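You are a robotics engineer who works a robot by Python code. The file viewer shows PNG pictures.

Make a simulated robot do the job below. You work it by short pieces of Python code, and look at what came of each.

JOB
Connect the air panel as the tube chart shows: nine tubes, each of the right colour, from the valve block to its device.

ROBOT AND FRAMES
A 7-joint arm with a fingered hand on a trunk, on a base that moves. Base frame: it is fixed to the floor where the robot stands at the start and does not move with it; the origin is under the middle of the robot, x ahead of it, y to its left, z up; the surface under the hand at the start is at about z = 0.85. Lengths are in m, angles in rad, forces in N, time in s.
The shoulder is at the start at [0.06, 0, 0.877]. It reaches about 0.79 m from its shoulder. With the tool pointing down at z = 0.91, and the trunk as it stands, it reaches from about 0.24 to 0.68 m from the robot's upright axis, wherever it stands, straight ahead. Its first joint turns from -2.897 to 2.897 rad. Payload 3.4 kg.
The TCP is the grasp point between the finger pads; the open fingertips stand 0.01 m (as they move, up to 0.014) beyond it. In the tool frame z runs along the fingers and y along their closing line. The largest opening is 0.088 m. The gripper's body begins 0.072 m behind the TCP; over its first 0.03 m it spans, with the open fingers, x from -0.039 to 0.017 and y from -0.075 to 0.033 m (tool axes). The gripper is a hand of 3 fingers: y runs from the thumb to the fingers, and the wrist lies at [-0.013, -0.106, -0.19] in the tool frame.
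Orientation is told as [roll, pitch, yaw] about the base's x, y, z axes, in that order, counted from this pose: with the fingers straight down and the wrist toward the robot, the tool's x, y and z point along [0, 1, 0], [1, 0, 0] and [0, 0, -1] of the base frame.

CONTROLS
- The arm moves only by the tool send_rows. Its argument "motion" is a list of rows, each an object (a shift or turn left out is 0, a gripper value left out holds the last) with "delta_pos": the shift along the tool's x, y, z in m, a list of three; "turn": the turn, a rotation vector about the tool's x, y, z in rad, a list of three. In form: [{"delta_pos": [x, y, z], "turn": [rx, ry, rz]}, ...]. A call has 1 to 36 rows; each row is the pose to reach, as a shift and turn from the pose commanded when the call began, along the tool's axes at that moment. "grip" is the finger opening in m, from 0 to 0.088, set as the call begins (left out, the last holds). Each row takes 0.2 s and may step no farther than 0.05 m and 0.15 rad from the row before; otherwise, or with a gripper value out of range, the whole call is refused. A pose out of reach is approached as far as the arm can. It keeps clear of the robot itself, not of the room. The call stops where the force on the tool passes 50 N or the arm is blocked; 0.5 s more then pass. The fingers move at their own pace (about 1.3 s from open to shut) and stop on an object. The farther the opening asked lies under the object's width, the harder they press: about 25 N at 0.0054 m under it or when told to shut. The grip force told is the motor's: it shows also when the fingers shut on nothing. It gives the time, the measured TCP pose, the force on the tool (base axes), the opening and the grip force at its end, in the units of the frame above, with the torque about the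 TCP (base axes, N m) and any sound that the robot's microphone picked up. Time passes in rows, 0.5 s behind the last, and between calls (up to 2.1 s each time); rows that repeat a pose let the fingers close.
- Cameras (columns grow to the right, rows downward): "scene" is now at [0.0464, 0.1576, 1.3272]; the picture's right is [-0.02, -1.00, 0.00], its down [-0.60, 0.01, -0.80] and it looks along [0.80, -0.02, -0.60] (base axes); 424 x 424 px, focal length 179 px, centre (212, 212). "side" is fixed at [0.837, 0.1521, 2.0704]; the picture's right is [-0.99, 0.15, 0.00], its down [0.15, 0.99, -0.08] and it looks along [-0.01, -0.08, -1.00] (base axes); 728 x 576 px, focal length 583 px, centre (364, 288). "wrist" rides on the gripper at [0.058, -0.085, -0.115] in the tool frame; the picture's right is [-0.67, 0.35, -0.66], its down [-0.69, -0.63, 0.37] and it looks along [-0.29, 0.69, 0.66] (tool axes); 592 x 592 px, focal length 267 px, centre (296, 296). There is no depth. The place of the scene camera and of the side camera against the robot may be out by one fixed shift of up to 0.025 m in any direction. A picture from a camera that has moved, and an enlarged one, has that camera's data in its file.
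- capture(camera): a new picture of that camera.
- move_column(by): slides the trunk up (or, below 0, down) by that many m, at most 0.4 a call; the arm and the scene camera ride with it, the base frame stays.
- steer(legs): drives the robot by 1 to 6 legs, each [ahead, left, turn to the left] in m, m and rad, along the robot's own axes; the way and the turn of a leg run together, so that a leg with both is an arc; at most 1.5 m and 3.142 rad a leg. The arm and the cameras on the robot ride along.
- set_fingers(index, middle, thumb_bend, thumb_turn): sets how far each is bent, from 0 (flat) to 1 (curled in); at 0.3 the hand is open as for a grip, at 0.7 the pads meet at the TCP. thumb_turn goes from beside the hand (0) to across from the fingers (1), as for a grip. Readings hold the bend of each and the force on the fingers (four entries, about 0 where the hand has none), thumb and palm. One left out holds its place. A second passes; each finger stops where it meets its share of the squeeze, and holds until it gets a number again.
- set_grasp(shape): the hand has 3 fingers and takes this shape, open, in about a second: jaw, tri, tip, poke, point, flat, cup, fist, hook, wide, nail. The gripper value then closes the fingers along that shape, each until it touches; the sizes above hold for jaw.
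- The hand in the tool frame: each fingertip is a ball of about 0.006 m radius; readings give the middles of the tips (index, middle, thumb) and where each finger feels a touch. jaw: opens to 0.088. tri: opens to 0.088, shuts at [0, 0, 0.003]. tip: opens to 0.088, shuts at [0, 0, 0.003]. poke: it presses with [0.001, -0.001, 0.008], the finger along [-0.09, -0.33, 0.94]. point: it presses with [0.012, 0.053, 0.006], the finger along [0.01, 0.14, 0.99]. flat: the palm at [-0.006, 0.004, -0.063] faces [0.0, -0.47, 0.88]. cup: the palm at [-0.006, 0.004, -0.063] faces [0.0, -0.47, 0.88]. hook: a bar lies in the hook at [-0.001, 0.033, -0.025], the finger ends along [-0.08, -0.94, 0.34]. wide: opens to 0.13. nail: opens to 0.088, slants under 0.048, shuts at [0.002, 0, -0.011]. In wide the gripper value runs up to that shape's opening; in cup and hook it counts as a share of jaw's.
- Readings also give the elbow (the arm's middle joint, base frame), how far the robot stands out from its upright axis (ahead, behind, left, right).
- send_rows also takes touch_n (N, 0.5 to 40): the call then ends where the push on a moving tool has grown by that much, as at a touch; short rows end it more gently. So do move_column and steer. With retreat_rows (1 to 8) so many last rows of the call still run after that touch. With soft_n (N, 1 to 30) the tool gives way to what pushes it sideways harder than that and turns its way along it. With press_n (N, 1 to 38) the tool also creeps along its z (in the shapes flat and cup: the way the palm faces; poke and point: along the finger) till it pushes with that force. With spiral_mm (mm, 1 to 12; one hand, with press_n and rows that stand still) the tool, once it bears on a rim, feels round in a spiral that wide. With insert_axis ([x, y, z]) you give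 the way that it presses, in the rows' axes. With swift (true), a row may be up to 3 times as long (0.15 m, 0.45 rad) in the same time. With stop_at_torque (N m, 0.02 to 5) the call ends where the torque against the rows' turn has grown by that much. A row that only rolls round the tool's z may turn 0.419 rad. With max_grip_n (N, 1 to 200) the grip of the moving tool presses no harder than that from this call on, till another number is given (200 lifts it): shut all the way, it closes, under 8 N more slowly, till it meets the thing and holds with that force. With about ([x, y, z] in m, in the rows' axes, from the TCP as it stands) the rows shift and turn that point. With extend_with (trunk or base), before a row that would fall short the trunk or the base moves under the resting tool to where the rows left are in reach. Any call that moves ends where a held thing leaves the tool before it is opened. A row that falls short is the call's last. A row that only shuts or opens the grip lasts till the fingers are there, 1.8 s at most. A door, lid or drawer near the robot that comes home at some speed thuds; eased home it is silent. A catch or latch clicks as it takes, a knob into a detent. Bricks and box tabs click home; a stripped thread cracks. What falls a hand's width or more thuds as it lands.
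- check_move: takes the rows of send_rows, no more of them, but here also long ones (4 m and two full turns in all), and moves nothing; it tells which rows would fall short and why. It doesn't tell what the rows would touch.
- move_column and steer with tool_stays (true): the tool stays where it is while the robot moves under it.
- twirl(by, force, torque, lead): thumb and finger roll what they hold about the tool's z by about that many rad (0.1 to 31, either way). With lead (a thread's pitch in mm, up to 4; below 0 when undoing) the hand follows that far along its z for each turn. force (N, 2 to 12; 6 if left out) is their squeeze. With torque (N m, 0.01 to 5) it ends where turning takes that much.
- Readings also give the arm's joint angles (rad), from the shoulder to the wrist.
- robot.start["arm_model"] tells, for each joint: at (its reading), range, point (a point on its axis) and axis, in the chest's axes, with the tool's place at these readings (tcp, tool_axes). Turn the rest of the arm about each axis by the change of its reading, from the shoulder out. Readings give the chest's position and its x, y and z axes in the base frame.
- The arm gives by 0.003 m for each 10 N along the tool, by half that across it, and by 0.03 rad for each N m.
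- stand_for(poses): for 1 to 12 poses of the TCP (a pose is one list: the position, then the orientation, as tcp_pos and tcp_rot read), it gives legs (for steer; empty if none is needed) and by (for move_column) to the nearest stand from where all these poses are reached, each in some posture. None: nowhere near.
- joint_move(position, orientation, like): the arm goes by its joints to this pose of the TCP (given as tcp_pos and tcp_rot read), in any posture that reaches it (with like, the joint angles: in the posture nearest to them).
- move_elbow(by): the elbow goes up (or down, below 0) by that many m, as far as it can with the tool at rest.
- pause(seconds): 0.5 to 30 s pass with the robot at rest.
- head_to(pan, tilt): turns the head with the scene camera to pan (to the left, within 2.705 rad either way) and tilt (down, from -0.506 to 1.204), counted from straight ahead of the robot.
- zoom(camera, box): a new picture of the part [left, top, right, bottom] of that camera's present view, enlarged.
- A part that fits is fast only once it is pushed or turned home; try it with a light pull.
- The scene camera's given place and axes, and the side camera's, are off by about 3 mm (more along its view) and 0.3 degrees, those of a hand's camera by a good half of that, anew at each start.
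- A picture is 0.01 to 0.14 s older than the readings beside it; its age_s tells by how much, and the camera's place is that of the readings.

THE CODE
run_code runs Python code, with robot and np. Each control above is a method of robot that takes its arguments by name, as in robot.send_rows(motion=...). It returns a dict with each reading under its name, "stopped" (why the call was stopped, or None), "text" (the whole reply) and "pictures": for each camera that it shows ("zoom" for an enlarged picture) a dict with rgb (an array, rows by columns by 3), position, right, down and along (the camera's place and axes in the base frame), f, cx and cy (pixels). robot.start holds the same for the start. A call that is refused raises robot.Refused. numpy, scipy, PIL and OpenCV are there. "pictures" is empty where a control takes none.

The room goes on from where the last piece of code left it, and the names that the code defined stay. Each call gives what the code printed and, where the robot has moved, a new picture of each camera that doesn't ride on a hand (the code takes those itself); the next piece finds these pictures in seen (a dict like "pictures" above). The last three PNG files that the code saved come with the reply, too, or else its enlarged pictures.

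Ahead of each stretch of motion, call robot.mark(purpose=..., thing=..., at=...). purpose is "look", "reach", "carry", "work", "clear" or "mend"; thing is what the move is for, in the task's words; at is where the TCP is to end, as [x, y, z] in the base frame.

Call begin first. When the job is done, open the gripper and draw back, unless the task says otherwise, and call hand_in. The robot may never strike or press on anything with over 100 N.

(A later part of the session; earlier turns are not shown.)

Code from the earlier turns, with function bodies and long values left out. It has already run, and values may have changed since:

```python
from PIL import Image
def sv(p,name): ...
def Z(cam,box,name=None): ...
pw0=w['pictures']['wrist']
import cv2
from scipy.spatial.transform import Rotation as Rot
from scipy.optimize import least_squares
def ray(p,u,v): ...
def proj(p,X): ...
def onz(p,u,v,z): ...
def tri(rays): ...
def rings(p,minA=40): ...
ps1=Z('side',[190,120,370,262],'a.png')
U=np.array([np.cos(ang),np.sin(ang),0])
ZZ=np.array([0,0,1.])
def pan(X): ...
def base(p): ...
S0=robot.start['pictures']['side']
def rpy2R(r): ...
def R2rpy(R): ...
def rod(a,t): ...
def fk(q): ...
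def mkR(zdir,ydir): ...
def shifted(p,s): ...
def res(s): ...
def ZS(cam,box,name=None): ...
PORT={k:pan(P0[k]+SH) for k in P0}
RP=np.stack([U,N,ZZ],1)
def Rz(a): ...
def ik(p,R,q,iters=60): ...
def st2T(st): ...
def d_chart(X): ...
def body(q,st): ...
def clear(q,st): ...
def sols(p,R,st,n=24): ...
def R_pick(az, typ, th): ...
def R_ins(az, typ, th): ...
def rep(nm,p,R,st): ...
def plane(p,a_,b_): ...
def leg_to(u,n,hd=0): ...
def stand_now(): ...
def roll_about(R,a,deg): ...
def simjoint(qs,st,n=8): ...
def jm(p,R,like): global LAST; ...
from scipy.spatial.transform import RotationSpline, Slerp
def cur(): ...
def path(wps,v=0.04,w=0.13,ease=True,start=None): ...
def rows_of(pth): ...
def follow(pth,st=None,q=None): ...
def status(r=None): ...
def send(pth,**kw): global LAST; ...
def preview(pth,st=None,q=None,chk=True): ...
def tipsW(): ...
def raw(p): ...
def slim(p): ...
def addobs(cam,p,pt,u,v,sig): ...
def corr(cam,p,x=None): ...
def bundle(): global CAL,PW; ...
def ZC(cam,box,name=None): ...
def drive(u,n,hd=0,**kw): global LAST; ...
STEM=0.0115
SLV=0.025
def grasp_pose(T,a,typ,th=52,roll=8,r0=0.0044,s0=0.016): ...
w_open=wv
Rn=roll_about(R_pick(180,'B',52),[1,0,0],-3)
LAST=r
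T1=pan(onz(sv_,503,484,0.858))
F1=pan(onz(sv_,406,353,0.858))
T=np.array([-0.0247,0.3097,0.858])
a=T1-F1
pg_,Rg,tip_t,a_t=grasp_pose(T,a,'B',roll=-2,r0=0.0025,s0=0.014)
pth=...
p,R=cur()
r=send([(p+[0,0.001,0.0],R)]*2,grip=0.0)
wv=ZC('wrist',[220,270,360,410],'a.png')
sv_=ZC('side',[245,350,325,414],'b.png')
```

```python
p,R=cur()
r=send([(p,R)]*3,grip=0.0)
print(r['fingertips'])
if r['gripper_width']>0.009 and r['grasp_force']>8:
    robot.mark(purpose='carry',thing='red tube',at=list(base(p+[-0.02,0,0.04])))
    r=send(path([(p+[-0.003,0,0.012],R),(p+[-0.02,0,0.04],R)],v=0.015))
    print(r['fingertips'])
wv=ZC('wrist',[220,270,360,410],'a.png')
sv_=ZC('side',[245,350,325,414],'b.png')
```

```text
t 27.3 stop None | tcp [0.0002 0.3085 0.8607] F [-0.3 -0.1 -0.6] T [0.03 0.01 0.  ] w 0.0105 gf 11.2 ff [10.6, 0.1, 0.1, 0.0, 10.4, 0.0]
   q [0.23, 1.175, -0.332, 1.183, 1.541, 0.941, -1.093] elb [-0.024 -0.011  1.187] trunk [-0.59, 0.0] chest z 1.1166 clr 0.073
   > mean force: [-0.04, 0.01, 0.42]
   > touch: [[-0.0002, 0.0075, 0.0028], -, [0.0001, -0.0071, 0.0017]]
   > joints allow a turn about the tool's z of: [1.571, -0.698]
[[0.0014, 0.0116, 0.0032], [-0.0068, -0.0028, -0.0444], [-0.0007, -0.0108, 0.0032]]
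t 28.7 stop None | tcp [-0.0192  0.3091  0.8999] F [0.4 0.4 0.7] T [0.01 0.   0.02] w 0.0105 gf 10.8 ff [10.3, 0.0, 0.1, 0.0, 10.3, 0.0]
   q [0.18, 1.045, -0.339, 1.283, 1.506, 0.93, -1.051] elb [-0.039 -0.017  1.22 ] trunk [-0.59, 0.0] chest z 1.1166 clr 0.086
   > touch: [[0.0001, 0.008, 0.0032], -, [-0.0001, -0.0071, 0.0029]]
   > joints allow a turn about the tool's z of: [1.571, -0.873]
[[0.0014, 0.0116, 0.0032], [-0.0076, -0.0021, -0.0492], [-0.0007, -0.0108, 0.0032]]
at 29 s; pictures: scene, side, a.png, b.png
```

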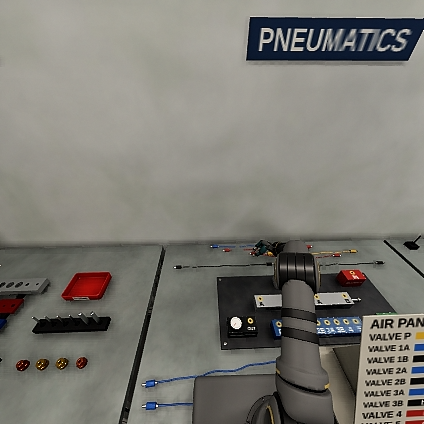

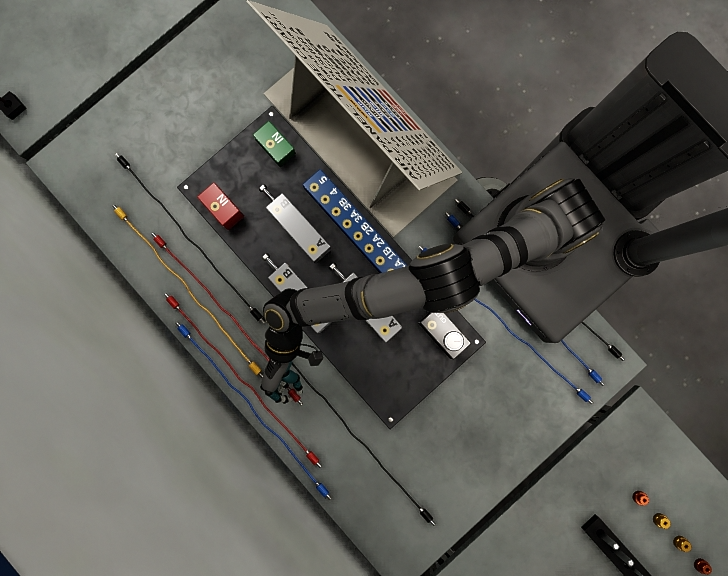

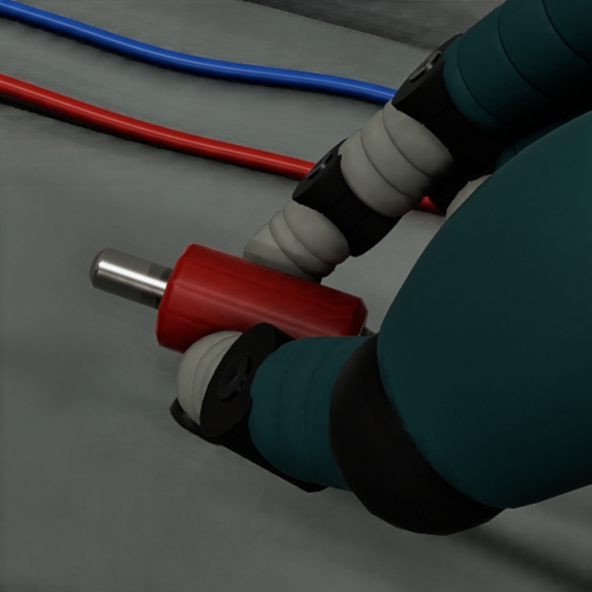

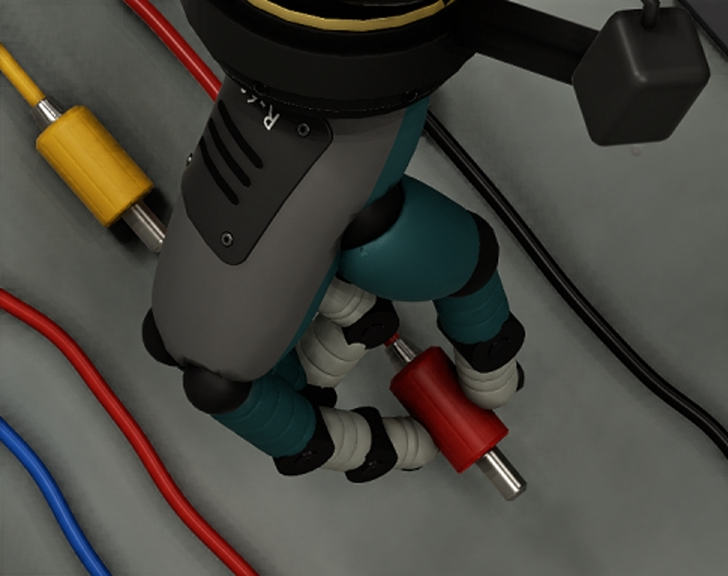

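```python
from scipy.ndimage import map_coordinates, gaussian_filter
RS=0.0079;RST=0.003
def outline(p,T,a):
    # T tip (base), a unit axis toward the tip; returns pixel points and outward normals
    C=np.array(p['position']);pts=[];out=[]
    v=T-a*0.02-C;m=np.cross(a,v);m/=np.linalg.norm(m);k=np.cross(m,a)
    if k@v<0:k=-k   # k: across the axis, away from the camera
    for sg in (1,-1):
        for s in np.linspace(STEM+0.002,STEM+SLV-0.002,14):
            X=T-a*s+sg*RS*m;pts.append(X);out.append(X+sg*m*0.001)
        for s in np.linspace(0.002,STEM-0.002,6):
            X=T-a*s+sg*RST*m;pts.append(X);out.append(X+sg*m*0.001)
    fr=1 if a@v<0 else -1  # tip faces the camera: far half of its rim is the outline
    for ph in np.radians([-45,-20,0,20,45]):
        e=np.cos(ph)*k*fr+np.sin(ph)*m;X=T-a*0.0002+e*0.0023;pts.append(X);out.append(X+(a*np.cos(ph)+0.4*np.sin(ph)*m)*0.001)
    for ph in np.radians([-65,-50,-35,35,50,65]):
        e=np.cos(ph)*k*fr+np.sin(ph)*m;X=T-a*(STEM+0.0002)+e*(RS-0.0008);pts.append(X);out.append(X+(a+0.3*np.sin(ph)*m)*0.001)
        e=-np.cos(ph)*k*fr+np.sin(ph)*m;X=T-a*(STEM+SLV-0.0002)+e*(RS-0.0008);pts.append(X);out.append(X+(-a+0.3*np.sin(ph)*m)*0.001)
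    P=proj(p,np.array(pts));Nn=proj(p,np.array(out))-P;Nn/=np.linalg.norm(Nn,axis=1)[:,None]+1e-9
    return P,Nn
def overlay(p,T,a,extra=None):
    im=np.ascontiguousarray(p['rgb'].copy());im=(255*(im/255.)**0.75).astype(np.uint8)
    for x in outline(p,T,a)[0]: cv2.circle(im,(int(x[0]),int(x[1])),1,(0,255,0),-1)
    if extra is not None:
        for x in np.atleast_2d(proj(p,extra)): cv2.drawMarker(im,(int(x[0]),int(x[1])),(255,0,255),cv2.MARKER_CROSS,9,1)
    return im
def fitplug(views,T,a,prior=None,rngs=(0.0025,0.0015,0.001,0.0006,0.0006)):
    T=np.array(T,float);a=np.array(a,float);a/=np.linalg.norm(a);Ti,ai=T.copy(),a.copy()
    labs=[gaussian_filter(cv2.cvtColor((255*(p['rgb']/255.)**0.6).astype(np.uint8),cv2.COLOR_RGB2LAB).astype(float)*[1,1.5,1.5],(1.2,1.2,0)) for p in views]
    for rg in rngs:
        tg=[]
        for p,lab in zip(views,labs):
            P,Nn=outline(p,T,a);sc=p['f']/np.linalg.norm(T-p['position']);t=np.arange(-rg*sc-1,rg*sc+1,0.5)
            Q=P[:,None,:]+Nn[:,None,:]*t[None,:,None]
            L=np.stack([map_coordinates(lab[...,i],[Q[...,1]-.5,Q[...,0]-.5],order=1,mode='nearest') for i in range(3)],-1)
            g=np.linalg.norm(np.gradient(L,axis=1),axis=2);gw=np.minimum(g,6)*np.exp(-0.5*(t/(rg*sc))**2)+0.05*g
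            j=gw.argmax(1);gg=g[np.arange(len(P)),j]
            tg.append((P+Nn*t[j][:,None],Nn,np.clip((gg-0.7)/2.5,0,1)**.5,sc))
        e1=np.cross(a,[0.3,0.5,0.8]);e1/=np.linalg.norm(e1);e2=np.cross(a,e1)
        def un(x):
            aa=a+x[3]*e1*30+x[4]*e2*30;return T+x[:3],aa/np.linalg.norm(aa)
        def f(x):
            Tn,an=un(x);r=[]
            for p,(G,Nn,wt,sc) in zip(views,tg): r+=list(((outline(p,Tn,an)[0]-G)*Nn).sum(1)/sc*wt/0.0003)
            r+=list((Tn-Ti)/0.01)+list((an-ai)/0.3)
            if prior: r+=list(prior(Tn,an))
            return np.array(r)
        s=least_squares(f,np.zeros(5),loss='cauchy',x_scale=0.001);T,a=un(s.x)
    return T,a
def toolB():
    return np.array(LAST['tcp_pos']),rpy2R(LAST['tcp_rot'])
def inhand(views,tip_t,a_t,name='a.png',**kw):
    p,R=toolB();ft=np.array(LAST['fingertips']);ym=(ft[0,1]+ft[2,1])/2;dy=ft[0]-ft[2];dy/=np.linalg.norm(dy)
    def prior(T,a):
        Tt=R.T@(T-p);at=R.T@a;mid=Tt-at*((Tt-(ft[0]+ft[2])/2)@at)
        return [(mid[1]-ym)/0.0004,(at@dy)/0.03]
    T,a=fitplug(views,p+R@tip_t,R@a_t,prior,**kw)
    ims=[overlay(v,T,a) for v in views];h=max(i.shape[0] for i in ims)
    Image.fromarray(np.hstack([np.pad(i,((0,h-i.shape[0]),(0,0),(0,0))) for i in ims])).save(name)
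    tt,at=R.T@(T-p),R.T@a;print('tip_t',tt,'a_t',at,'theta %.1f'%np.degrees(np.arctan2(at[0],at[2])),'tip(panel)',pan(T),'axis',RP.T@a);return tt,at
tt,at=inhand([wv],tip_t,a_t,'a.png')
p,R=toolB();Image.fromarray(overlay(sv_,p+R@tt,R@at,tipsW())).save('b.png')
print(tip_t,a_t)
```

```text
tip_t [0.018  0.0024 0.0187] a_t [ 0.8027 -0.0331  0.5955] theta 53.4 tip(panel) [-0.0447  0.3131  0.8962] axis [-0.9989  0.0383  0.0279]
[0.0186 0.     0.0177] [0.788  0.     0.6157]
at 29 s; pictures: a.png, b.png
```

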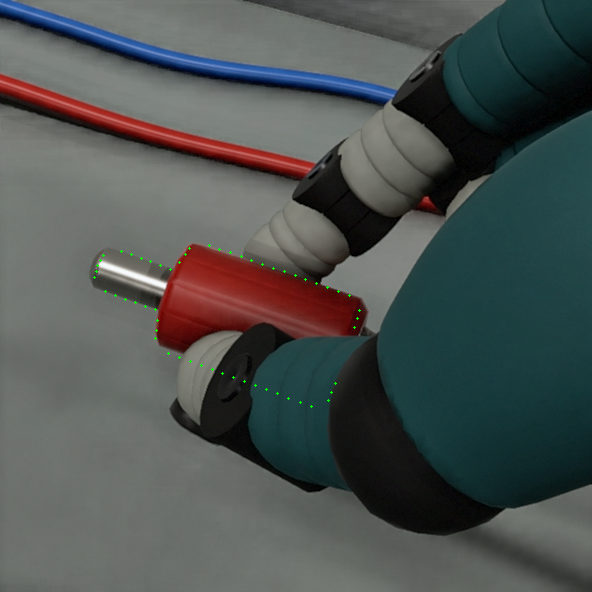

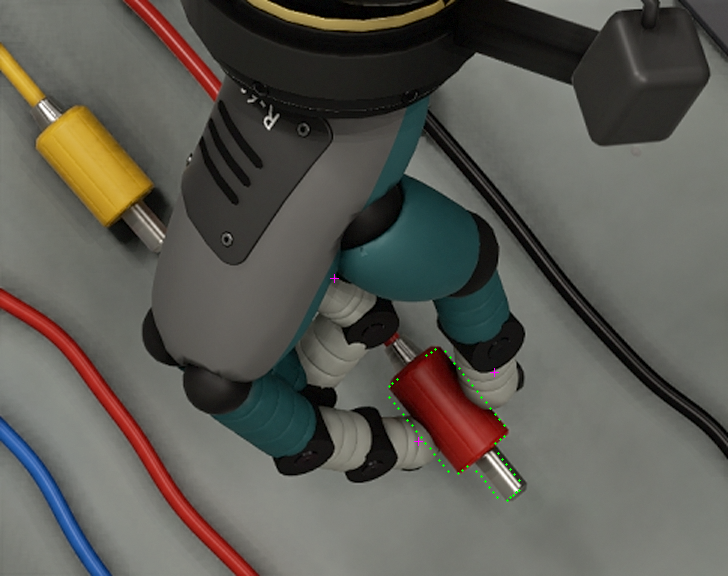

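```python
RS=0.008;SLV=0.026;STEM=0.012
def inhand(views,tip_t,a_t,name='a.png',**kw):
    p,R=toolB();ft=np.array(LAST['fingertips']);ym=(ft[0,1]+ft[2,1])/2;dy=ft[0]-ft[2];dy/=np.linalg.norm(dy)
    def prior(T,a):
        Tt=R.T@(T-p);at=R.T@a;mid=Tt-at*((Tt-(ft[0]+ft[2])/2)@at)
        return [(mid[1]-ym)/0.001]*25+[(at@dy)/0.08]*4
    T,a=fitplug(views,p+R@tip_t,R@a_t,prior,**kw)
    ims=[overlay(v,T,a) for v in views];h=max(i.shape[0] for i in ims)
    Image.fromarray(np.hstack([np.pad(i,((0,h-i.shape[0]),(0,0),(0,0))) for i in ims])).save(name)
    tt,at=R.T@(T-p),R.T@a;print('tip_t',tt,'a_t',at,'theta %.1f'%np.degrees(np.arctan2(at[0],at[2])),'tip(panel)',pan(T),'axis',RP.T@a);return tt,at
wv=ZC('wrist',[230,305,330,405])
tt,at=inhand([wv],tip_t,a_t,'a.png')
p,R=toolB();Image.fromarray(overlay(sv_,p+R@tt,R@at,tipsW())).save('b.png')
Tf,af=fitplug([w_open],base([-0.0248,0.3105,0.858]),-U);print(pan(Tf),RP.T@af);Image.fromarray(overlay(w_open,Tf,af)).save('c.png')
```

```text
tip_t [ 0.0199 -0.0001  0.0154] a_t [ 0.8111 -0.0283  0.5842] theta 54.2 tip(panel) [-0.0443  0.3107  0.9001] axis [-0.9982  0.0435  0.0417]
[-0.0259  0.3123  0.8549] [-0.9953  0.0429 -0.087 ]
at 29 s; pictures: a.png, b.png, c.png
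```

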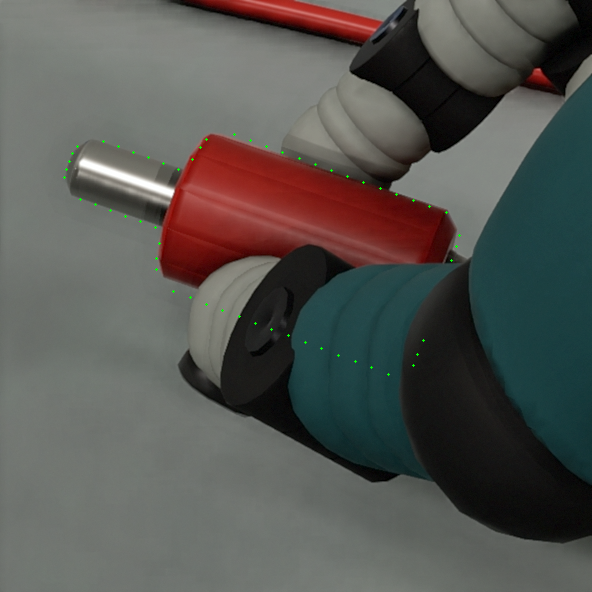

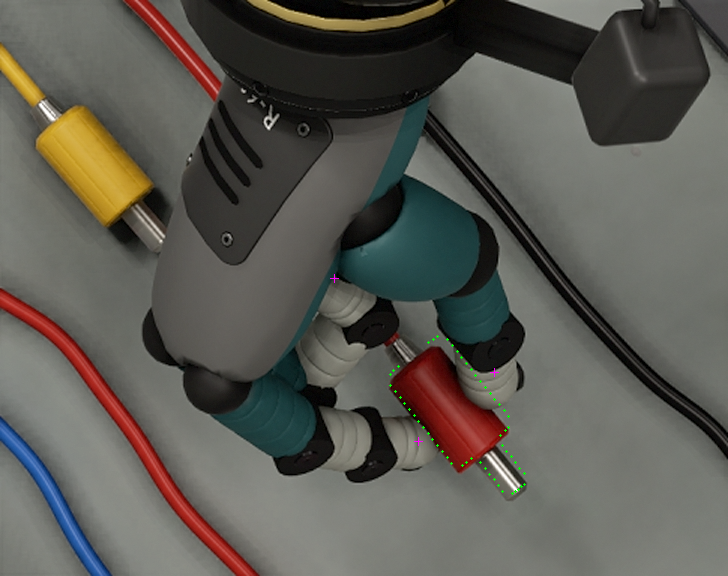

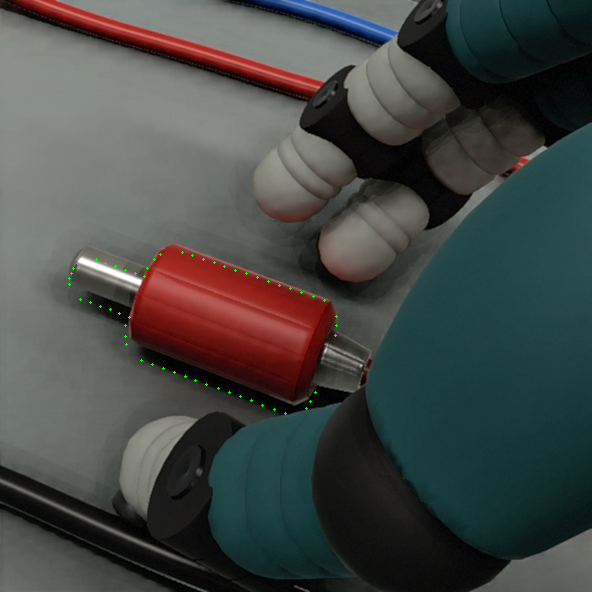

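```python
RS=0.0075;SLV=0.025;STEM=0.0115;RST=0.0028
tt,at=inhand([wv],tip_t,a_t,'a.png')
BOX={'plate':(-0.2,0.482,-0.056,0.213,0.857),'valve':(-0.02,0.294,-0.035,0.014,0.8925),'tamp':(-0.060,0.083,0.066,0.108,0.8985),'gate':(0.16,0.304,0.066,0.108,0.8985),'pusher':(0.045,0.188,0.156,0.198,0.9135),
'rodT':(0.083,0.125,0.079,0.096,0.887),'rodG':(0.304,0.346,0.079,0.096,0.887),'rodP':(0.188,0.23,0.169,0.186,0.894),
'blower':(0.335,0.41,0.15,0.198,0.9135),'vac':(0.362,0.437,-0.02,0.028,0.9033),'reg':(-0.168,-0.078,-0.022,0.027,0.9033),'dial':(-0.164,-0.122,-0.018,0.024,0.915),'table':(-0.46,0.74,-0.275,0.42,0.85)}
pv=corr('side',Z('side',[170,100,490,440]))
im=np.ascontiguousarray(corr('side',S0)['rgb']);S0c=corr('side',S0);im=cv2.resize(im,None,fx=2.5,fy=2.5,interpolation=cv2.INTER_CUBIC)
for k,b in BOX.items():
    q=proj(S0c,[base([u_,n_,b[4]]) for u_,n_ in ((b[0],b[2]),(b[1],b[2]),(b[1],b[3]),(b[0],b[3]))])*2.5
    cv2.polylines(im,[q.astype(np.int32)],True,(255,0,255),1)
Image.fromarray(im[270:950,470:1200]).save('b.png')
PLUGGED=[]
HAND=[((0,-0.022,-0.012),0.009),((0,-0.032,-0.03),0.012),((-0.003,-0.028,-0.052),0.017),((0,0.026,-0.008),0.008),((0.002,0.038,-0.024),0.009),((0.003,0.027,-0.045),0.009),((-0.011,0.03,-0.035),0.009),((-0.008,0.0,-0.03),0.008),
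((-0.006,0.008,-0.066),0.02),((-0.008,-0.012,-0.082),0.026),((-0.011,-0.035,-0.098),0.029),((-0.013,-0.056,-0.123),0.035),((-0.013,-0.08,-0.155),0.036),((-0.013,-0.106,-0.19),0.045),
((0.062,-0.094,-0.124),0.019),((0.035,-0.075,-0.128),0.01),((0.03,-0.092,-0.15),0.008)]
HP=np.array([h[0] for h in HAND]);HR=np.array([h[1] for h in HAND])
def handclr(p,R,skip=()):
    X=p+HP@R.T;best=(9,'',0);bx=dict(BOX)
    for k in PLUGGED: q=PORT[k];bx['plug'+k]=(q[0]-.0075,q[0]+.0075,q[1]-.0075,q[1]+.0075,q[2]+0.033)
    for k,b in bx.items():
        if k in skip: continue
        dd=np.linalg.norm(np.stack([np.maximum(0,np.maximum(b[0]-X[:,0],X[:,0]-b[1])),np.maximum(0,np.maximum(b[2]-X[:,1],X[:,1]-b[3])),np.maximum(0,X[:,2]-b[4])],1),axis=1)-HR
        if k=='table': dd=dd+np.where(np.arange(len(HR))<8,0.02,0)
        if dd.min()<best[0]: best=(round(float(dd.min()),4),k,int(dd.argmin()))
    for k,dd in (('wall',0.441-X[:,1]-HR),('chart',d_chart(X)-HR)):
        if dd.min()<best[0]: best=(round(float(dd.min()),4),k,int(dd.argmin()))
    return best
def ins_pose(k,az,tt,at,h):
    typ='B' if at[0]>0 else 'A';th=np.degrees(np.arctan2(abs(at[0]),at[2]));R=R_ins(az,typ,th)
    a=R@at;ax=np.cross(a,-ZZ);R=Rot.from_rotvec(ax/(np.linalg.norm(ax)+1e-12)*np.arcsin(min(1,np.linalg.norm(ax)))).as_matrix()@R
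    return PORT[k]+[0,0,h]-R@tt,R
for az in (-30,-40,-50,-60):
    p1,R1=ins_pose('VAC',az,tt,at,-0.0115);p2,R2=ins_pose('VAC',az,tt,at,0.02)
    p,R=cur();sl=Slerp([0,1],Rot.from_matrix([R,R2]))
    pth=path([([-0.06,0.295,1.0],sl(0.15).as_matrix()),([0.08,0.21,1.07],sl(0.5).as_matrix()),([0.29,0.10,1.02],sl(0.9).as_matrix()),(p2+[-0.01,0.01,0.025],R2),(p2,R2)],v=0.035)
    print(az,handclr(p1,R1),min(handclr(*x) for x in pth));f=preview(pth+[(p1,R1)],chk=False);print(body(f[-1][0],stand_now())[2][[3,5]].round(3))
```

```text
tip_t [0.0192 0.0001 0.0152] a_t [ 0.7805 -0.0165  0.6249] theta 51.3 tip(panel) [-0.0436  0.3108  0.8997] axis [-0.9985  0.0536 -0.0095]
-30 (0.0111, 'vac', 0) (0.0424, 'vac', 3)
23 rows; ok True min clr 0.006 end q [ 0.3   0.93 -0.74  1.82  0.28 -0.34 -0.63] max dq 0.18
[[-0.006 -0.046  1.252]
 [ 0.224 -0.014  1.043]]
-40 (0.0111, 'vac', 0) (0.0422, 'vac', 3)
23 rows; ok True min clr 0.042 end q [ 0.09  1.15 -1.    1.73  0.37 -0.11 -0.35] max dq 0.18
[[-0.043 -0.01   1.205]
 [ 0.223  0.017  1.043]]
-50 (0.0107, 'vac', 3) (0.042, 'vac', 3)
23 rows; ok True min clr 0.069 end q [ 0.02  1.33 -1.14  1.61  0.35  0.15 -0.07] max dq 0.20
[[-0.058  0.003  1.165]
 [ 0.226  0.048  1.043]]
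-60 (0.0104, 'vac', 3) (0.0419, 'vac', 3)
23 rows; ok True min clr 0.082 end q [ 0.04  1.42 -1.2   1.45  0.3   0.4   0.13] max dq 0.22
[[-0.052  0.005  1.142]
 [ 0.236  0.077  1.043]]
at 29 s; pictures: a.png, b.png
```

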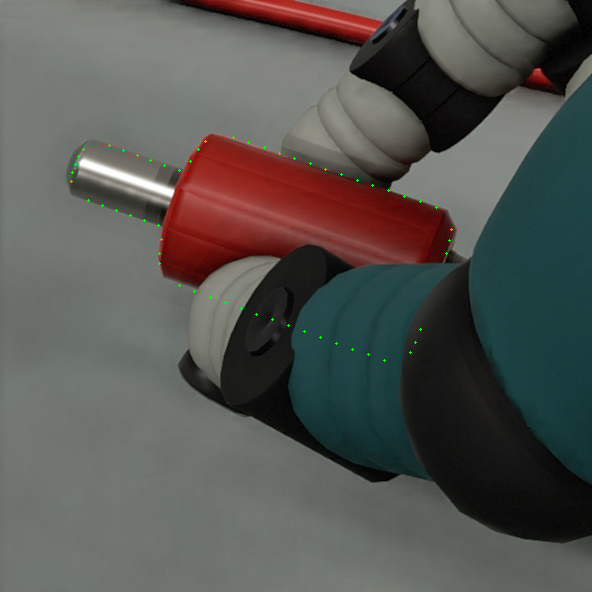

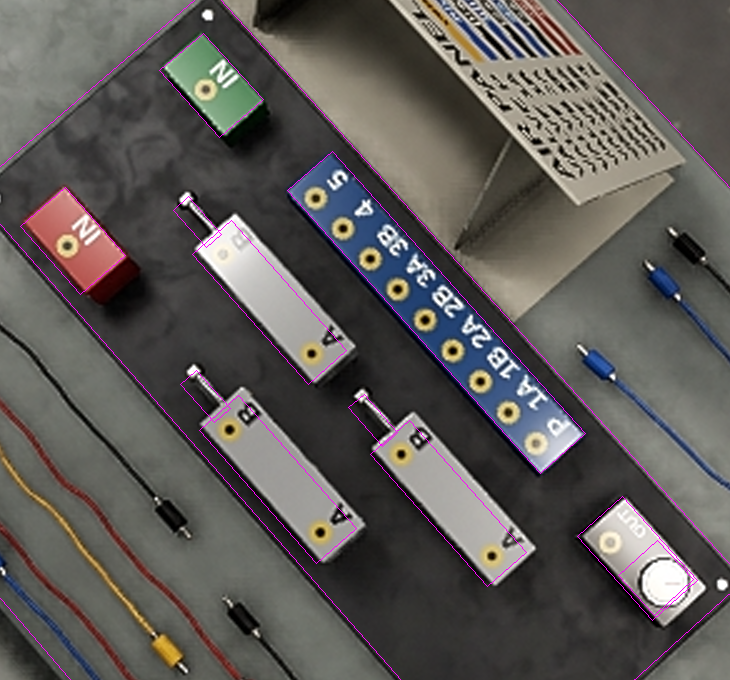

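```python
BOX.update({'tamp':(-0.060,0.083,0.057,0.101,0.8985),'gate':(0.16,0.304,0.057,0.101,0.8985),'pusher':(0.045,0.188,0.148,0.192,0.9135),
'rodT':(0.083,0.125,0.072,0.088,0.887),'rodG':(0.304,0.346,0.072,0.088,0.887),'rodP':(0.188,0.23,0.162,0.178,0.894),
'blower':(0.333,0.41,0.148,0.192,0.9135),'vac':(0.362,0.437,-0.023,0.022,0.9033),'reg':(-0.168,-0.078,-0.026,0.023,0.9033),'dial':(-0.164,-0.122,-0.022,0.02,0.915)})
az=-55
p2,R2=ins_pose('VAC',az,tt,at,0.02)
p,R=cur();sl=Slerp([0,1],Rot.from_matrix([R,R2]))
pth=path([([-0.055,0.295,1.0],sl(0.15).as_matrix()),([0.08,0.22,1.06],sl(0.5).as_matrix()),([0.28,0.11,1.02],sl(0.9).as_matrix()),(p2+[-0.015,0.012,0.025],R2),(p2,R2)],v=0.03)
f=preview(pth)
robot.mark(purpose='carry',thing='red tube to VACUUM IN',at=list(base(p2)))
r=send(pth)
wv=ZC('wrist',[190,290,330,430],'a.png')
sv_=ZC('side',[130,100,350,330],'b.png')
```

```text
25 rows; ok True min clr 0.078 end q [ 0.01  1.3  -1.2   1.56  0.32  0.3  -0.02] max dq 0.19
every row is in reach
fingertips at the last pose, as now bent (base frame): [[0.991, -0.275, 0.944], [0.991, -0.237, 0.983], [0.97, -0.266, 0.945]]
t 34.3 stop None | tcp [0.398  0.0061 0.9459] F [-0.1  0.1 -1.3] T [ 0.02 -0.   -0.02] w 0.0119 gf 10.9 ff [9.8, 0.0, 0.1, 0.1, 9.9, 0.1]
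   q [0.007, 1.3, -1.194, 1.56, 0.305, 0.304, -0.014] elb [-0.061 -0.002  1.174] trunk [-0.59, 0.0] chest z 1.1169 clr 0.077
   > touch: [[-0.0004, 0.0082, 0.0037], -, [0.0013, -0.0064, 0.0021]]
   > joints allow a turn about the tool's z of: [1.396, -1.571]
at 35 s; pictures: scene, side, a.png, b.png
```

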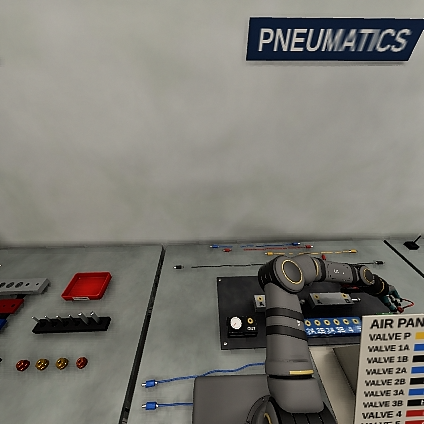

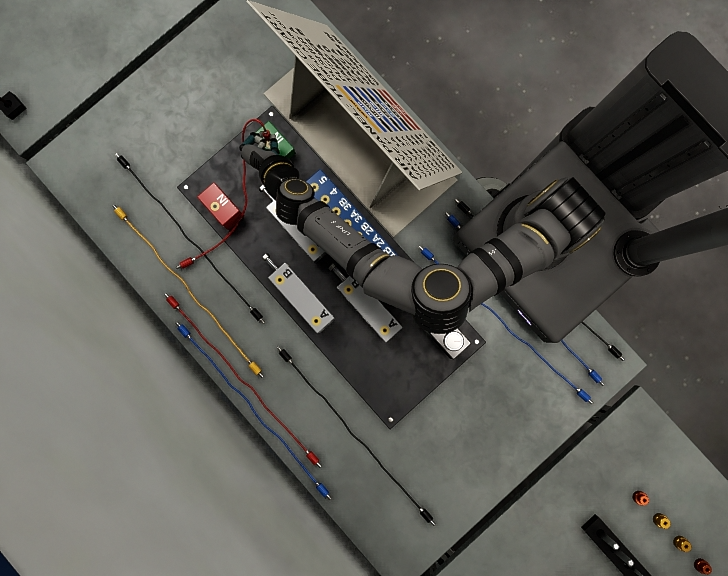

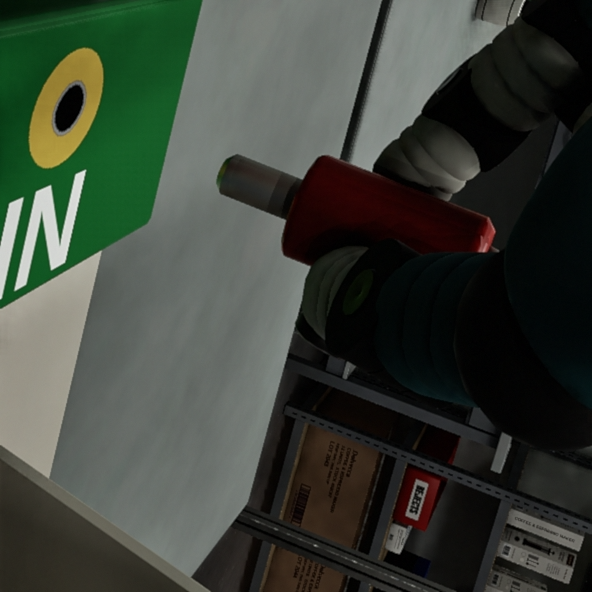

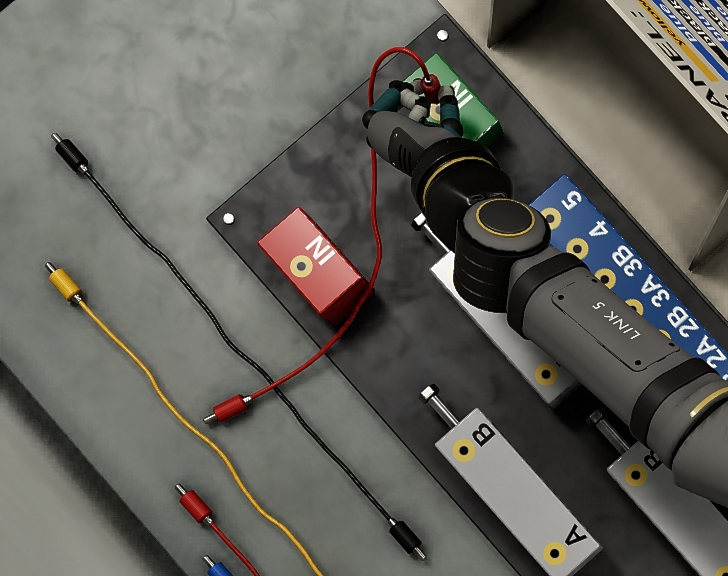

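```python
tt,at=inhand([wv],tt,at,'a.png')
print(LAST['fingertips'])
rg=rings(wv,300);print(rg,proj(wv,base(PORT['VAC'])))
def ringfit(p,X0,R_=0.009):
    im=p['rgb'].astype(int)
    m=((im[...,0]-im[...,2]>30)&(im[...,1]-im[...,2]>22)&(im[...,1]>0.7*im[...,0])&(im[...,0]>0.95*im[...,1])).astype(np.uint8)
    cs,_=cv2.findContours(m,cv2.RETR_EXTERNAL,cv2.CHAIN_APPROX_NONE);c0=proj(p,X0)
    cs=[c[:,0,:]+0.5 for c in cs if cv2.contourArea(c)>60];c=min(cs,key=lambda c:np.linalg.norm(c.mean(0)-c0))
    c=cv2.convexHull(c.astype(np.float32))[:,0,:]
    W=np.array([onz(p,u,v,X0[2]) for u,v in c])
    s=least_squares(lambda x:np.linalg.norm(W[:,:2]-x[:2],axis=1)-x[2],[*W[:,:2].mean(0),R_],loss='cauchy',f_scale=0.0002)
    X=np.r_[s.x[:2],X0[2]];return X,s.x[2],proj(p,X)
X,rr,uv=ringfit(wv,base(PORT['VAC']));print(pan(X),rr,uv)
print(ringfit(corr('side',ps1),base(PORT['VAC']))[1])
X,e=tri([ray(wv,*uv),ray(corr('side',ps1),324.73,97.37)]);print(pan(X),e)
sv_=ZC('side',[235,110,305,166],'b.png');print(proj(sv_,tipsW()))
p,R=toolB();Image.fromarray(overlay(sv_,p+R@tt,R@at,tipsW())).save('b.png')
```

```text
tip_t [ 0.0198 -0.001   0.0136] a_t [ 0.8241 -0.0481  0.5644] theta 55.6 tip(panel) [0.3964 0.0072 0.9219] axis [-0.075   0.0432 -0.9962]
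[[0.0, 0.0111, 0.0034], [-0.0076, -0.0021, -0.0492], [-0.0007, -0.0108, 0.0032]]
[(66.2060775756836, 108.17858123779297, 59.671165466308594, 128.2568817138672)] [120.938 107.887]
[0.3847 0.0131 0.9033] 0.008181512590474518 [ 67.9034 107.9961]
0.008944036134277859
[0.4024 0.0079 0.8941] [np.float64(0.0014176616083814327), np.float64(0.001417661608381363)]
[[302.2661 247.6606]
 [288.4531 377.8041]
 [411.6122 271.7671]]
at 36 s; pictures: a.png, b.png
```

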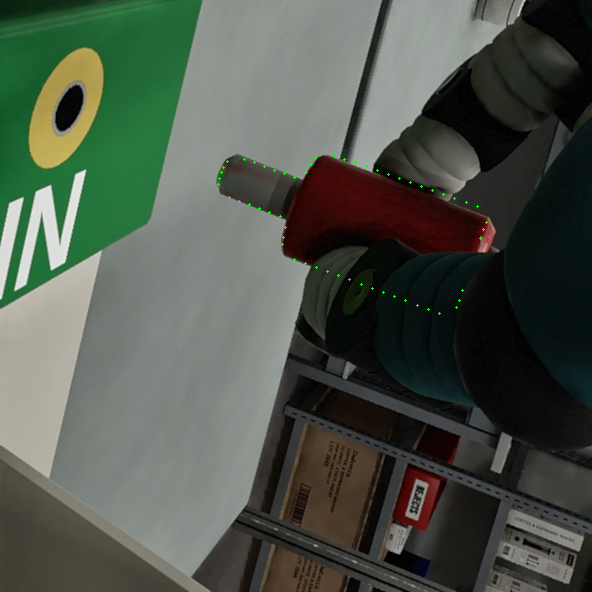

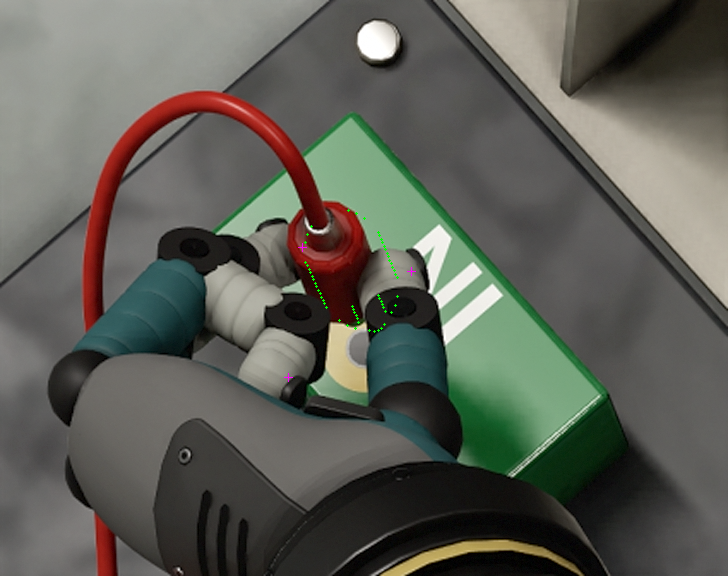

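```python
def feat(p): return gaussian_filter(np.log(p['rgb'].astype(float)+10)*28,(1.5,1.5,0))
def fitplug(views,T,a,prior=None,rngs=(0.003,0.002,0.0015,0.001,0.0006,0.0006)):
    T=np.array(T,float);a=np.array(a,float);a/=np.linalg.norm(a);Ti,ai=T.copy(),a.copy()
    labs=[feat(p) for p in views]
    for rg in rngs:
        tg=[]
        for p,lab in zip(views,labs):
            P,Nn=outline(p,T,a);sc=p['f']/np.linalg.norm(T-p['position']);t=np.arange(-rg*sc-1,rg*sc+1,0.5)
            Q=P[:,None,:]+Nn[:,None,:]*t[None,:,None]
            L=np.stack([map_coordinates(lab[...,i],[Q[...,1]-.5,Q[...,0]-.5],order=1,mode='nearest') for i in range(3)],-1)
            G=np.gradient(L,axis=1);gm=G.mean(2,keepdims=True)
            g=np.sqrt(0.5*3*gm[...,0]**2+6*((G-gm)**2).sum(2));gw=g**0.7*np.exp(-0.5*(t/(rg*sc))**2)
            j=gw.argmax(1);gg=g[np.arange(len(P)),j]
            # points hidden by the teal/black thumb give no weight
            inn=P+Nn*(t[j]-0.0008*sc)[:,None];col=np.stack([map_coordinates(p['rgb'][...,i].astype(float),[inn[:,1],inn[:,0]],order=1,mode='nearest') for i in range(3)],-1)
            teal=(col[:,1]>1.5*col[:,0]+2)&(col[:,2]<1.45*col[:,1]+2)
            tg.append((P+Nn*t[j][:,None],Nn,np.clip((gg-0.5)/2.0,0,1)**.5*(~teal),sc))
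        e1=np.cross(a,[0.3,0.5,0.8]);e1/=np.linalg.norm(e1);e2=np.cross(a,e1)
        def un(x):
            aa=a+x[3]*e1*30+x[4]*e2*30;return T+x[:3],aa/np.linalg.norm(aa)
        def f(x):
            Tn,an=un(x);r=[]
            for p,(G,Nn,wt,sc) in zip(views,tg): r+=list(((outline(p,Tn,an)[0]-G)*Nn).sum(1)/sc*wt/max(0.0003,rg/4))
            r+=list((Tn-Ti)/0.01)+list((an-ai)/0.3)
            if prior: r+=list(prior(Tn,an))
            return np.array(r)
        s=least_squares(f,np.zeros(5),loss='cauchy',x_scale=0.001);T,a=un(s.x)
    return T,a
def ring3d(p,X0,R_=0.009):
    # subpixel outer edge of the yellow ring, circle of known size lying level
    X,rr,uv=ringfit(p,X0);C=np.array(p['position']);X=C+(X-C)*R_/rr
    im=gaussian_filter(p['rgb'].astype(float),(0.8,0.8,0));ph=np.linspace(0,2*np.pi,72,endpoint=False);E=np.stack([np.cos(ph),np.sin(ph),0*ph],1)
    for it in range(3):
        rs=np.linspace(0.007,0.011,81);Q=proj(p,(X+E[:,None,:]*rs[None,:,None]).reshape(-1,3)).reshape(72,81,2)
        L=np.stack([map_coordinates(im[...,i],[Q[...,1]-.5,Q[...,0]-.5],order=1,mode='nearest') for i in range(3)],-1)
        a_=L[:,:10].mean(1);b_=L[:,-10:].mean(1);dv=b_-a_;w=((L-a_[:,None])*dv[:,None]).sum(2)/((dv**2).sum(1)[:,None]+1e-6)
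        re=rs[0]+(1-np.clip(w,0,1)).mean(1)*(rs[-1]-rs[0]);yel=(a_[:,0]-a_[:,2]>0.15*a_[:,0])&(np.linalg.norm(dv,axis=1)>12)
        G=proj(p,X+E*re[:,None])[yel]
        def f(x):
            W=np.array([onz(p,u,v,x[2]) for u,v in G]);dd=W-x;e=dd/np.linalg.norm(dd,axis=1)[:,None]
            return np.sign(np.linalg.norm(dd,axis=1)-R_)*np.linalg.norm(proj(p,x+e*R_)-G,axis=1)
        X=least_squares(f,X,loss='cauchy',f_scale=0.7,x_scale=0.001).x
    return X
wv2=ZC('wrist',[225,305,325,405])
tt,at=inhand([wv2],tt,at,'a.png')
wr=ZC('wrist',[176,285,236,345])
Xp=ring3d(wr,base([0.402,0.008,0.895]));print('port',pan(Xp),pan(ring3d(wv,base([0.402,0.008,0.895]))))
print('side ring size z',pan(ring3d(corr('side',ps1),base([0.402,0.008,0.895]))),pan(ring3d(corr('side',ps1),base(PORT['5']))))
p,R=toolB();top=p+R@(tt-at*(STEM+SLV))
print('side: top',pan(onz(sv_,329,238,top[2])),'model top',pan(top),'port',pan(onz(sv_,366,348,Xp[2])),proj(sv_,onz(corr('side',ps1),324.73,97.37,Xp[2])))
```

```text
tip_t [ 0.0202 -0.001   0.0131] a_t [ 0.8551 -0.0464  0.5163] theta 58.9 tip(panel) [0.396  0.0078 0.922 ] axis [-0.106   0.0909 -0.9902]
port [0.3973 0.0083 0.8965] [0.3965 0.0086 0.8969]
side ring size z [0.3976 0.0107 0.9091] [0.2696 0.0027 0.908 ]
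side: top [0.4013 0.0066 0.9581] model top [0.3999 0.0044 0.9581] port [0.4023 0.0096 0.8965] [367.1021 348.3903]
at 36 s; pictures: a.png
```

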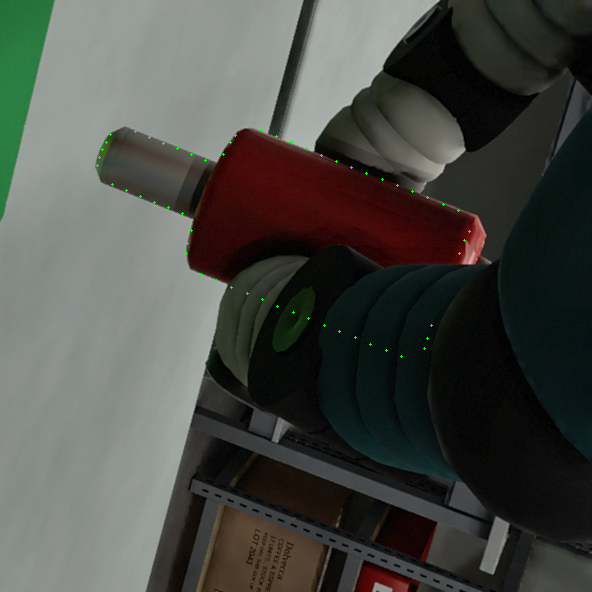

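```python
RR_=0.00913
PORT['VAC']=np.array([0.400,0.0076,0.8955]);BOX['vac']=(0.362,0.437,-0.023,0.022,0.8965)
def tilt_at(at,th): 
    sg=np.sign(at[0]);v=np.array([sg*np.sin(np.radians(th)),at[1],np.cos(np.radians(th))]);return v/np.linalg.norm(v)
au=tilt_at(at,56.5)
for az in (-45,-48,-52):
    p1,R1=ins_pose('VAC',az,tt,au,-0.0115);print(az,p1+R1@HP[14],handclr(p1,R1,skip=('vac',)),follow(path([(p1,R1)]))[-1][2])
p2,R2=ins_pose('VAC',-49,tt,au,0.005)
r=send(path([(p2,R2)],v=0.008,w=0.05))
def look_port(k,name='a.png',tt0=None,at0=None):
    global tt,at
    p,R=toolB();c=proj(corr('wrist',robot.capture(camera='wrist')['pictures']['wrist']),[p+R@(tt-at*0.036),base(PORT[k])])
    m=c.mean(0);h=max(50,np.abs(c[0]-c[1]).max()/2+22)
    v=ZC('wrist',[int(m[0]-h),int(m[1]-h),int(m[0]-h)+int(2*h),int(m[1]-h)+int(2*h)])
    tt,at=inhand([v],tt,at,name)
    X=ring3d(v,base(PORT[k]),RR_);T=p+R@tt
    ph=np.linspace(0,2*np.pi,16,endpoint=False)
    Image.fromarray(overlay(v,T,R@at,np.vstack([X+RR_*np.stack([np.cos(ph),np.sin(ph),0*ph],1),X,[T[0],T[1],X[2]]]))).save(name)
    print('ring',pan(X),'model',PORT[k],'ring-tip',RP.T@(X-T));return pan(X),v
Xr,v=look_port('VAC')
sv_=ZC('side',[235,110,305,166],'b.png')
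```

```text
-45 [0.2358 0.0377 0.9204] (0.0102, 'gate', 14) 0.07528188627259563
-48 [0.2376 0.0463 0.9204] (0.0054, 'gate', 14) 0.08296567322532405
-52 [0.2407 0.0575 0.9204] (0.0029, 'gate', 14) 0.09315875271314569
t 37.2 stop None | tcp [0.4004 0.0081 0.9258] F [0.3 0.3 0.2] T [ 0.01 -0.01 -0.02] w 0.0119 gf 11.6 ff [9.8, 0.0, 0.1, 0.0, 9.8, 0.0]
   q [-0.045, 1.422, -1.206, 1.625, 0.311, 0.133, 0.026] elb [-0.077  0.007  1.142] trunk [-0.59, 0.0] chest z 1.1169 clr 0.090
   > touch: [[-0.0003, 0.0075, 0.0031], -, [0.0011, -0.008, 0.0024]]
   > joints allow a turn about the tool's z of: [1.571, -1.745]
tip_t [ 0.0219 -0.0012  0.0144] a_t [ 0.8593 -0.053   0.5088] theta 59.4 tip(panel) [0.4004 0.0084 0.8995] axis [-0.0355  0.0422 -0.9985]
ring [0.3988 0.0078 0.8935] model [0.4    0.0076 0.8955] ring-tip [-0.0016 -0.0006 -0.006 ]
at 37 s; pictures: scene, side, a.png, b.png
```

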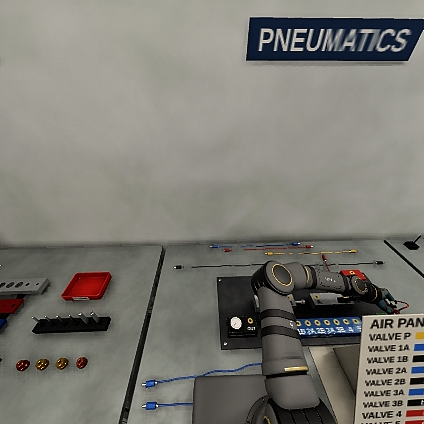

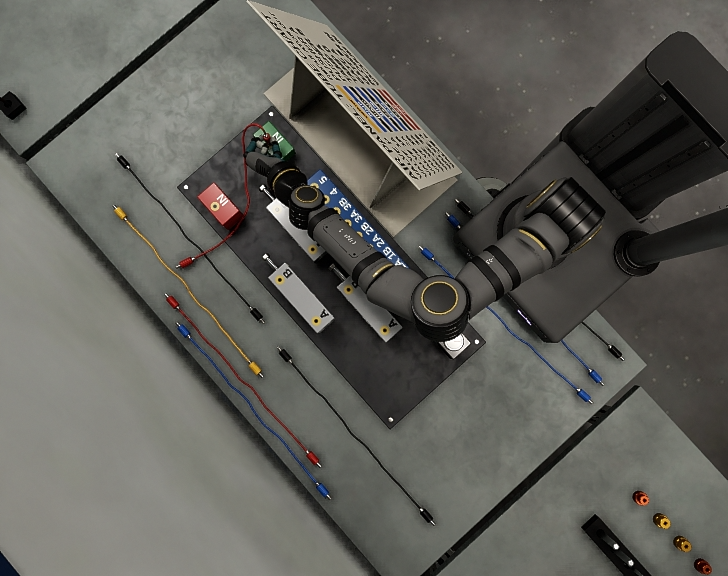

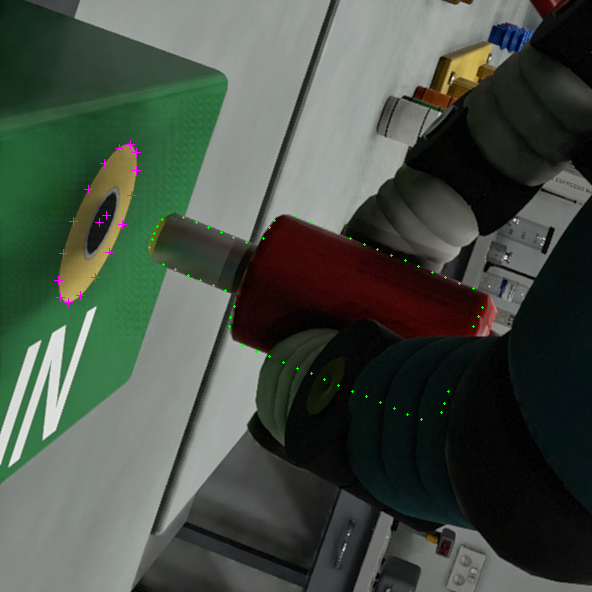

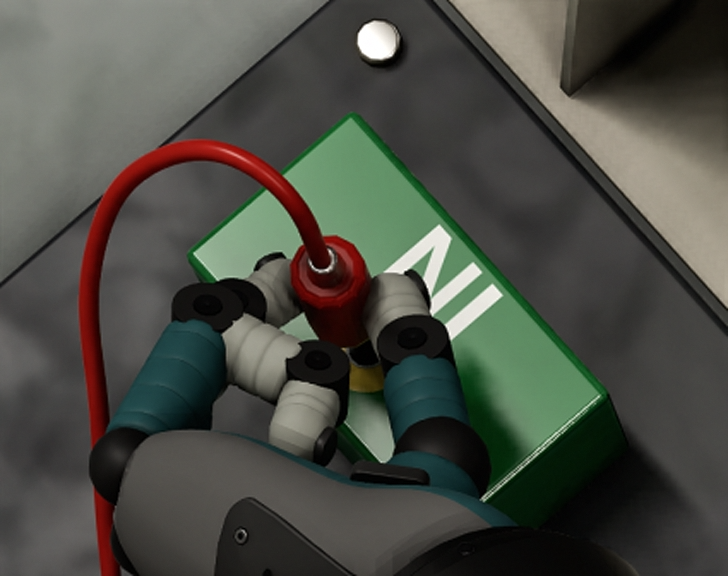

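```python
def camR(p):
    Rc=np.stack([p['right'],p['down'],p['along']],1);uu,_,vv=np.linalg.svd(Rc);return uu@vv
s=robot.start;Rs=rpy2R(s['tcp_rot']);CT=Rs.T@(pw0['position']-np.array(s['tcp_pos']));CR=Rs.T@camR(pw0);print(CT,CR.T)
def tool_from(p):
    R=camR(p)@CR.T;return np.array(p['position'])-R@CT,R
p,R=tool_from(v['raw']);print(pan(p),cur()[0],Rot.from_matrix(R@toolB()[1].T).as_rotvec())
for q in (wv2,w_open): print(pan(tool_from(q['raw'])[0]))
p,R=toolB();top=p+R@(tt-at*(STEM+SLV))
print('side: top',pan(onz(sv_,329,271,top[2])),'model top',pan(top),'port',pan(onz(sv_,366.5,348,0.8940)))
```

```text
[ 0.0593 -0.0844 -0.1152] [[-0.6691  0.3474 -0.657 ]
 [-0.6858 -0.6291  0.3659]
 [-0.2862  0.6954  0.6592]]
[0.3989 0.0078 0.9255] [0.4004 0.0081 0.9258] [ 0.0023  0.0022 -0.0008]
[0.396  0.0063 0.948 ]
[0.0046 0.3093 0.8626]
side: top [0.4046 0.0086 0.936 ] model top [0.4017 0.0069 0.936 ] port [0.4031 0.0093 0.894 ]
at 37 s; pictures: none, as the robot has not moved
```

```python
def sync():
    global LAST
    w=robot.capture(camera='wrist')['pictures']['wrist'];p,R=tool_from(w)
    LAST=dict(LAST);LAST['tcp_pos']=list(p);LAST['tcp_rot']=list(R2rpy(R));return w
_send=send
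def send(pth,**kw):
    r=_send(pth,**kw);sync();return r
sync();p,R=cur();p_h=p.copy()
dl=np.array([-0.0009,-0.0007,0])
pth=[(p+dl+[0,0,-h],R) for h in (0.001,0.003,0.005,0.0065,0.008,0.0095,0.011,0.0125,0.014,0.0155,0.017,0.0185,0.02)]
robot.mark(purpose='work',thing='red tube into VACUUM IN',at=list(base(pth[-2][0])))
r=send(pth,touch_n=8)
print('went',cur()[0]-p_h,r['fingertips'])
v=ZC('wrist',[210,290,330,410],'a.png')
```

```text
t 40.3 stop stopped in row 13: the force on the tool changed by as much as was asked; the commanded pose now lies on the row's line, as far along as the tool got | tcp [0.3978 0.0094 0.9116] F [-0.7  0.4  3.4] T [-0.02 -0.06 -0.02] w 0.0105 gf 25.2 ff [22.1, 0.0, 0.1, 0.1, 22.1, 0.1]
   q [-0.047, 1.468, -1.203, 1.611, 0.325, 0.131, 0.052] elb [-0.076  0.007  1.132] trunk [-0.59, 0.0] chest z 1.1169 clr 0.089
   > touch: [[-0.0001, 0.0087, 0.0022], -, [-0.0009, -0.0051, 0.0022]]
   > joints allow a turn about the tool's z of: [1.571, -1.745]
   > stopped in row 13: the force on the tool changed by as much as was asked; the commanded pose now lies on the row's line, as far along as the tool got
went [-0.0012  0.0017 -0.0125] [[0.0011, 0.0107, 0.0037], [-0.0076, -0.0021, -0.0492], [-0.0003, -0.0082, 0.0015]]
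at 40 s; pictures: scene, side, a.png
```

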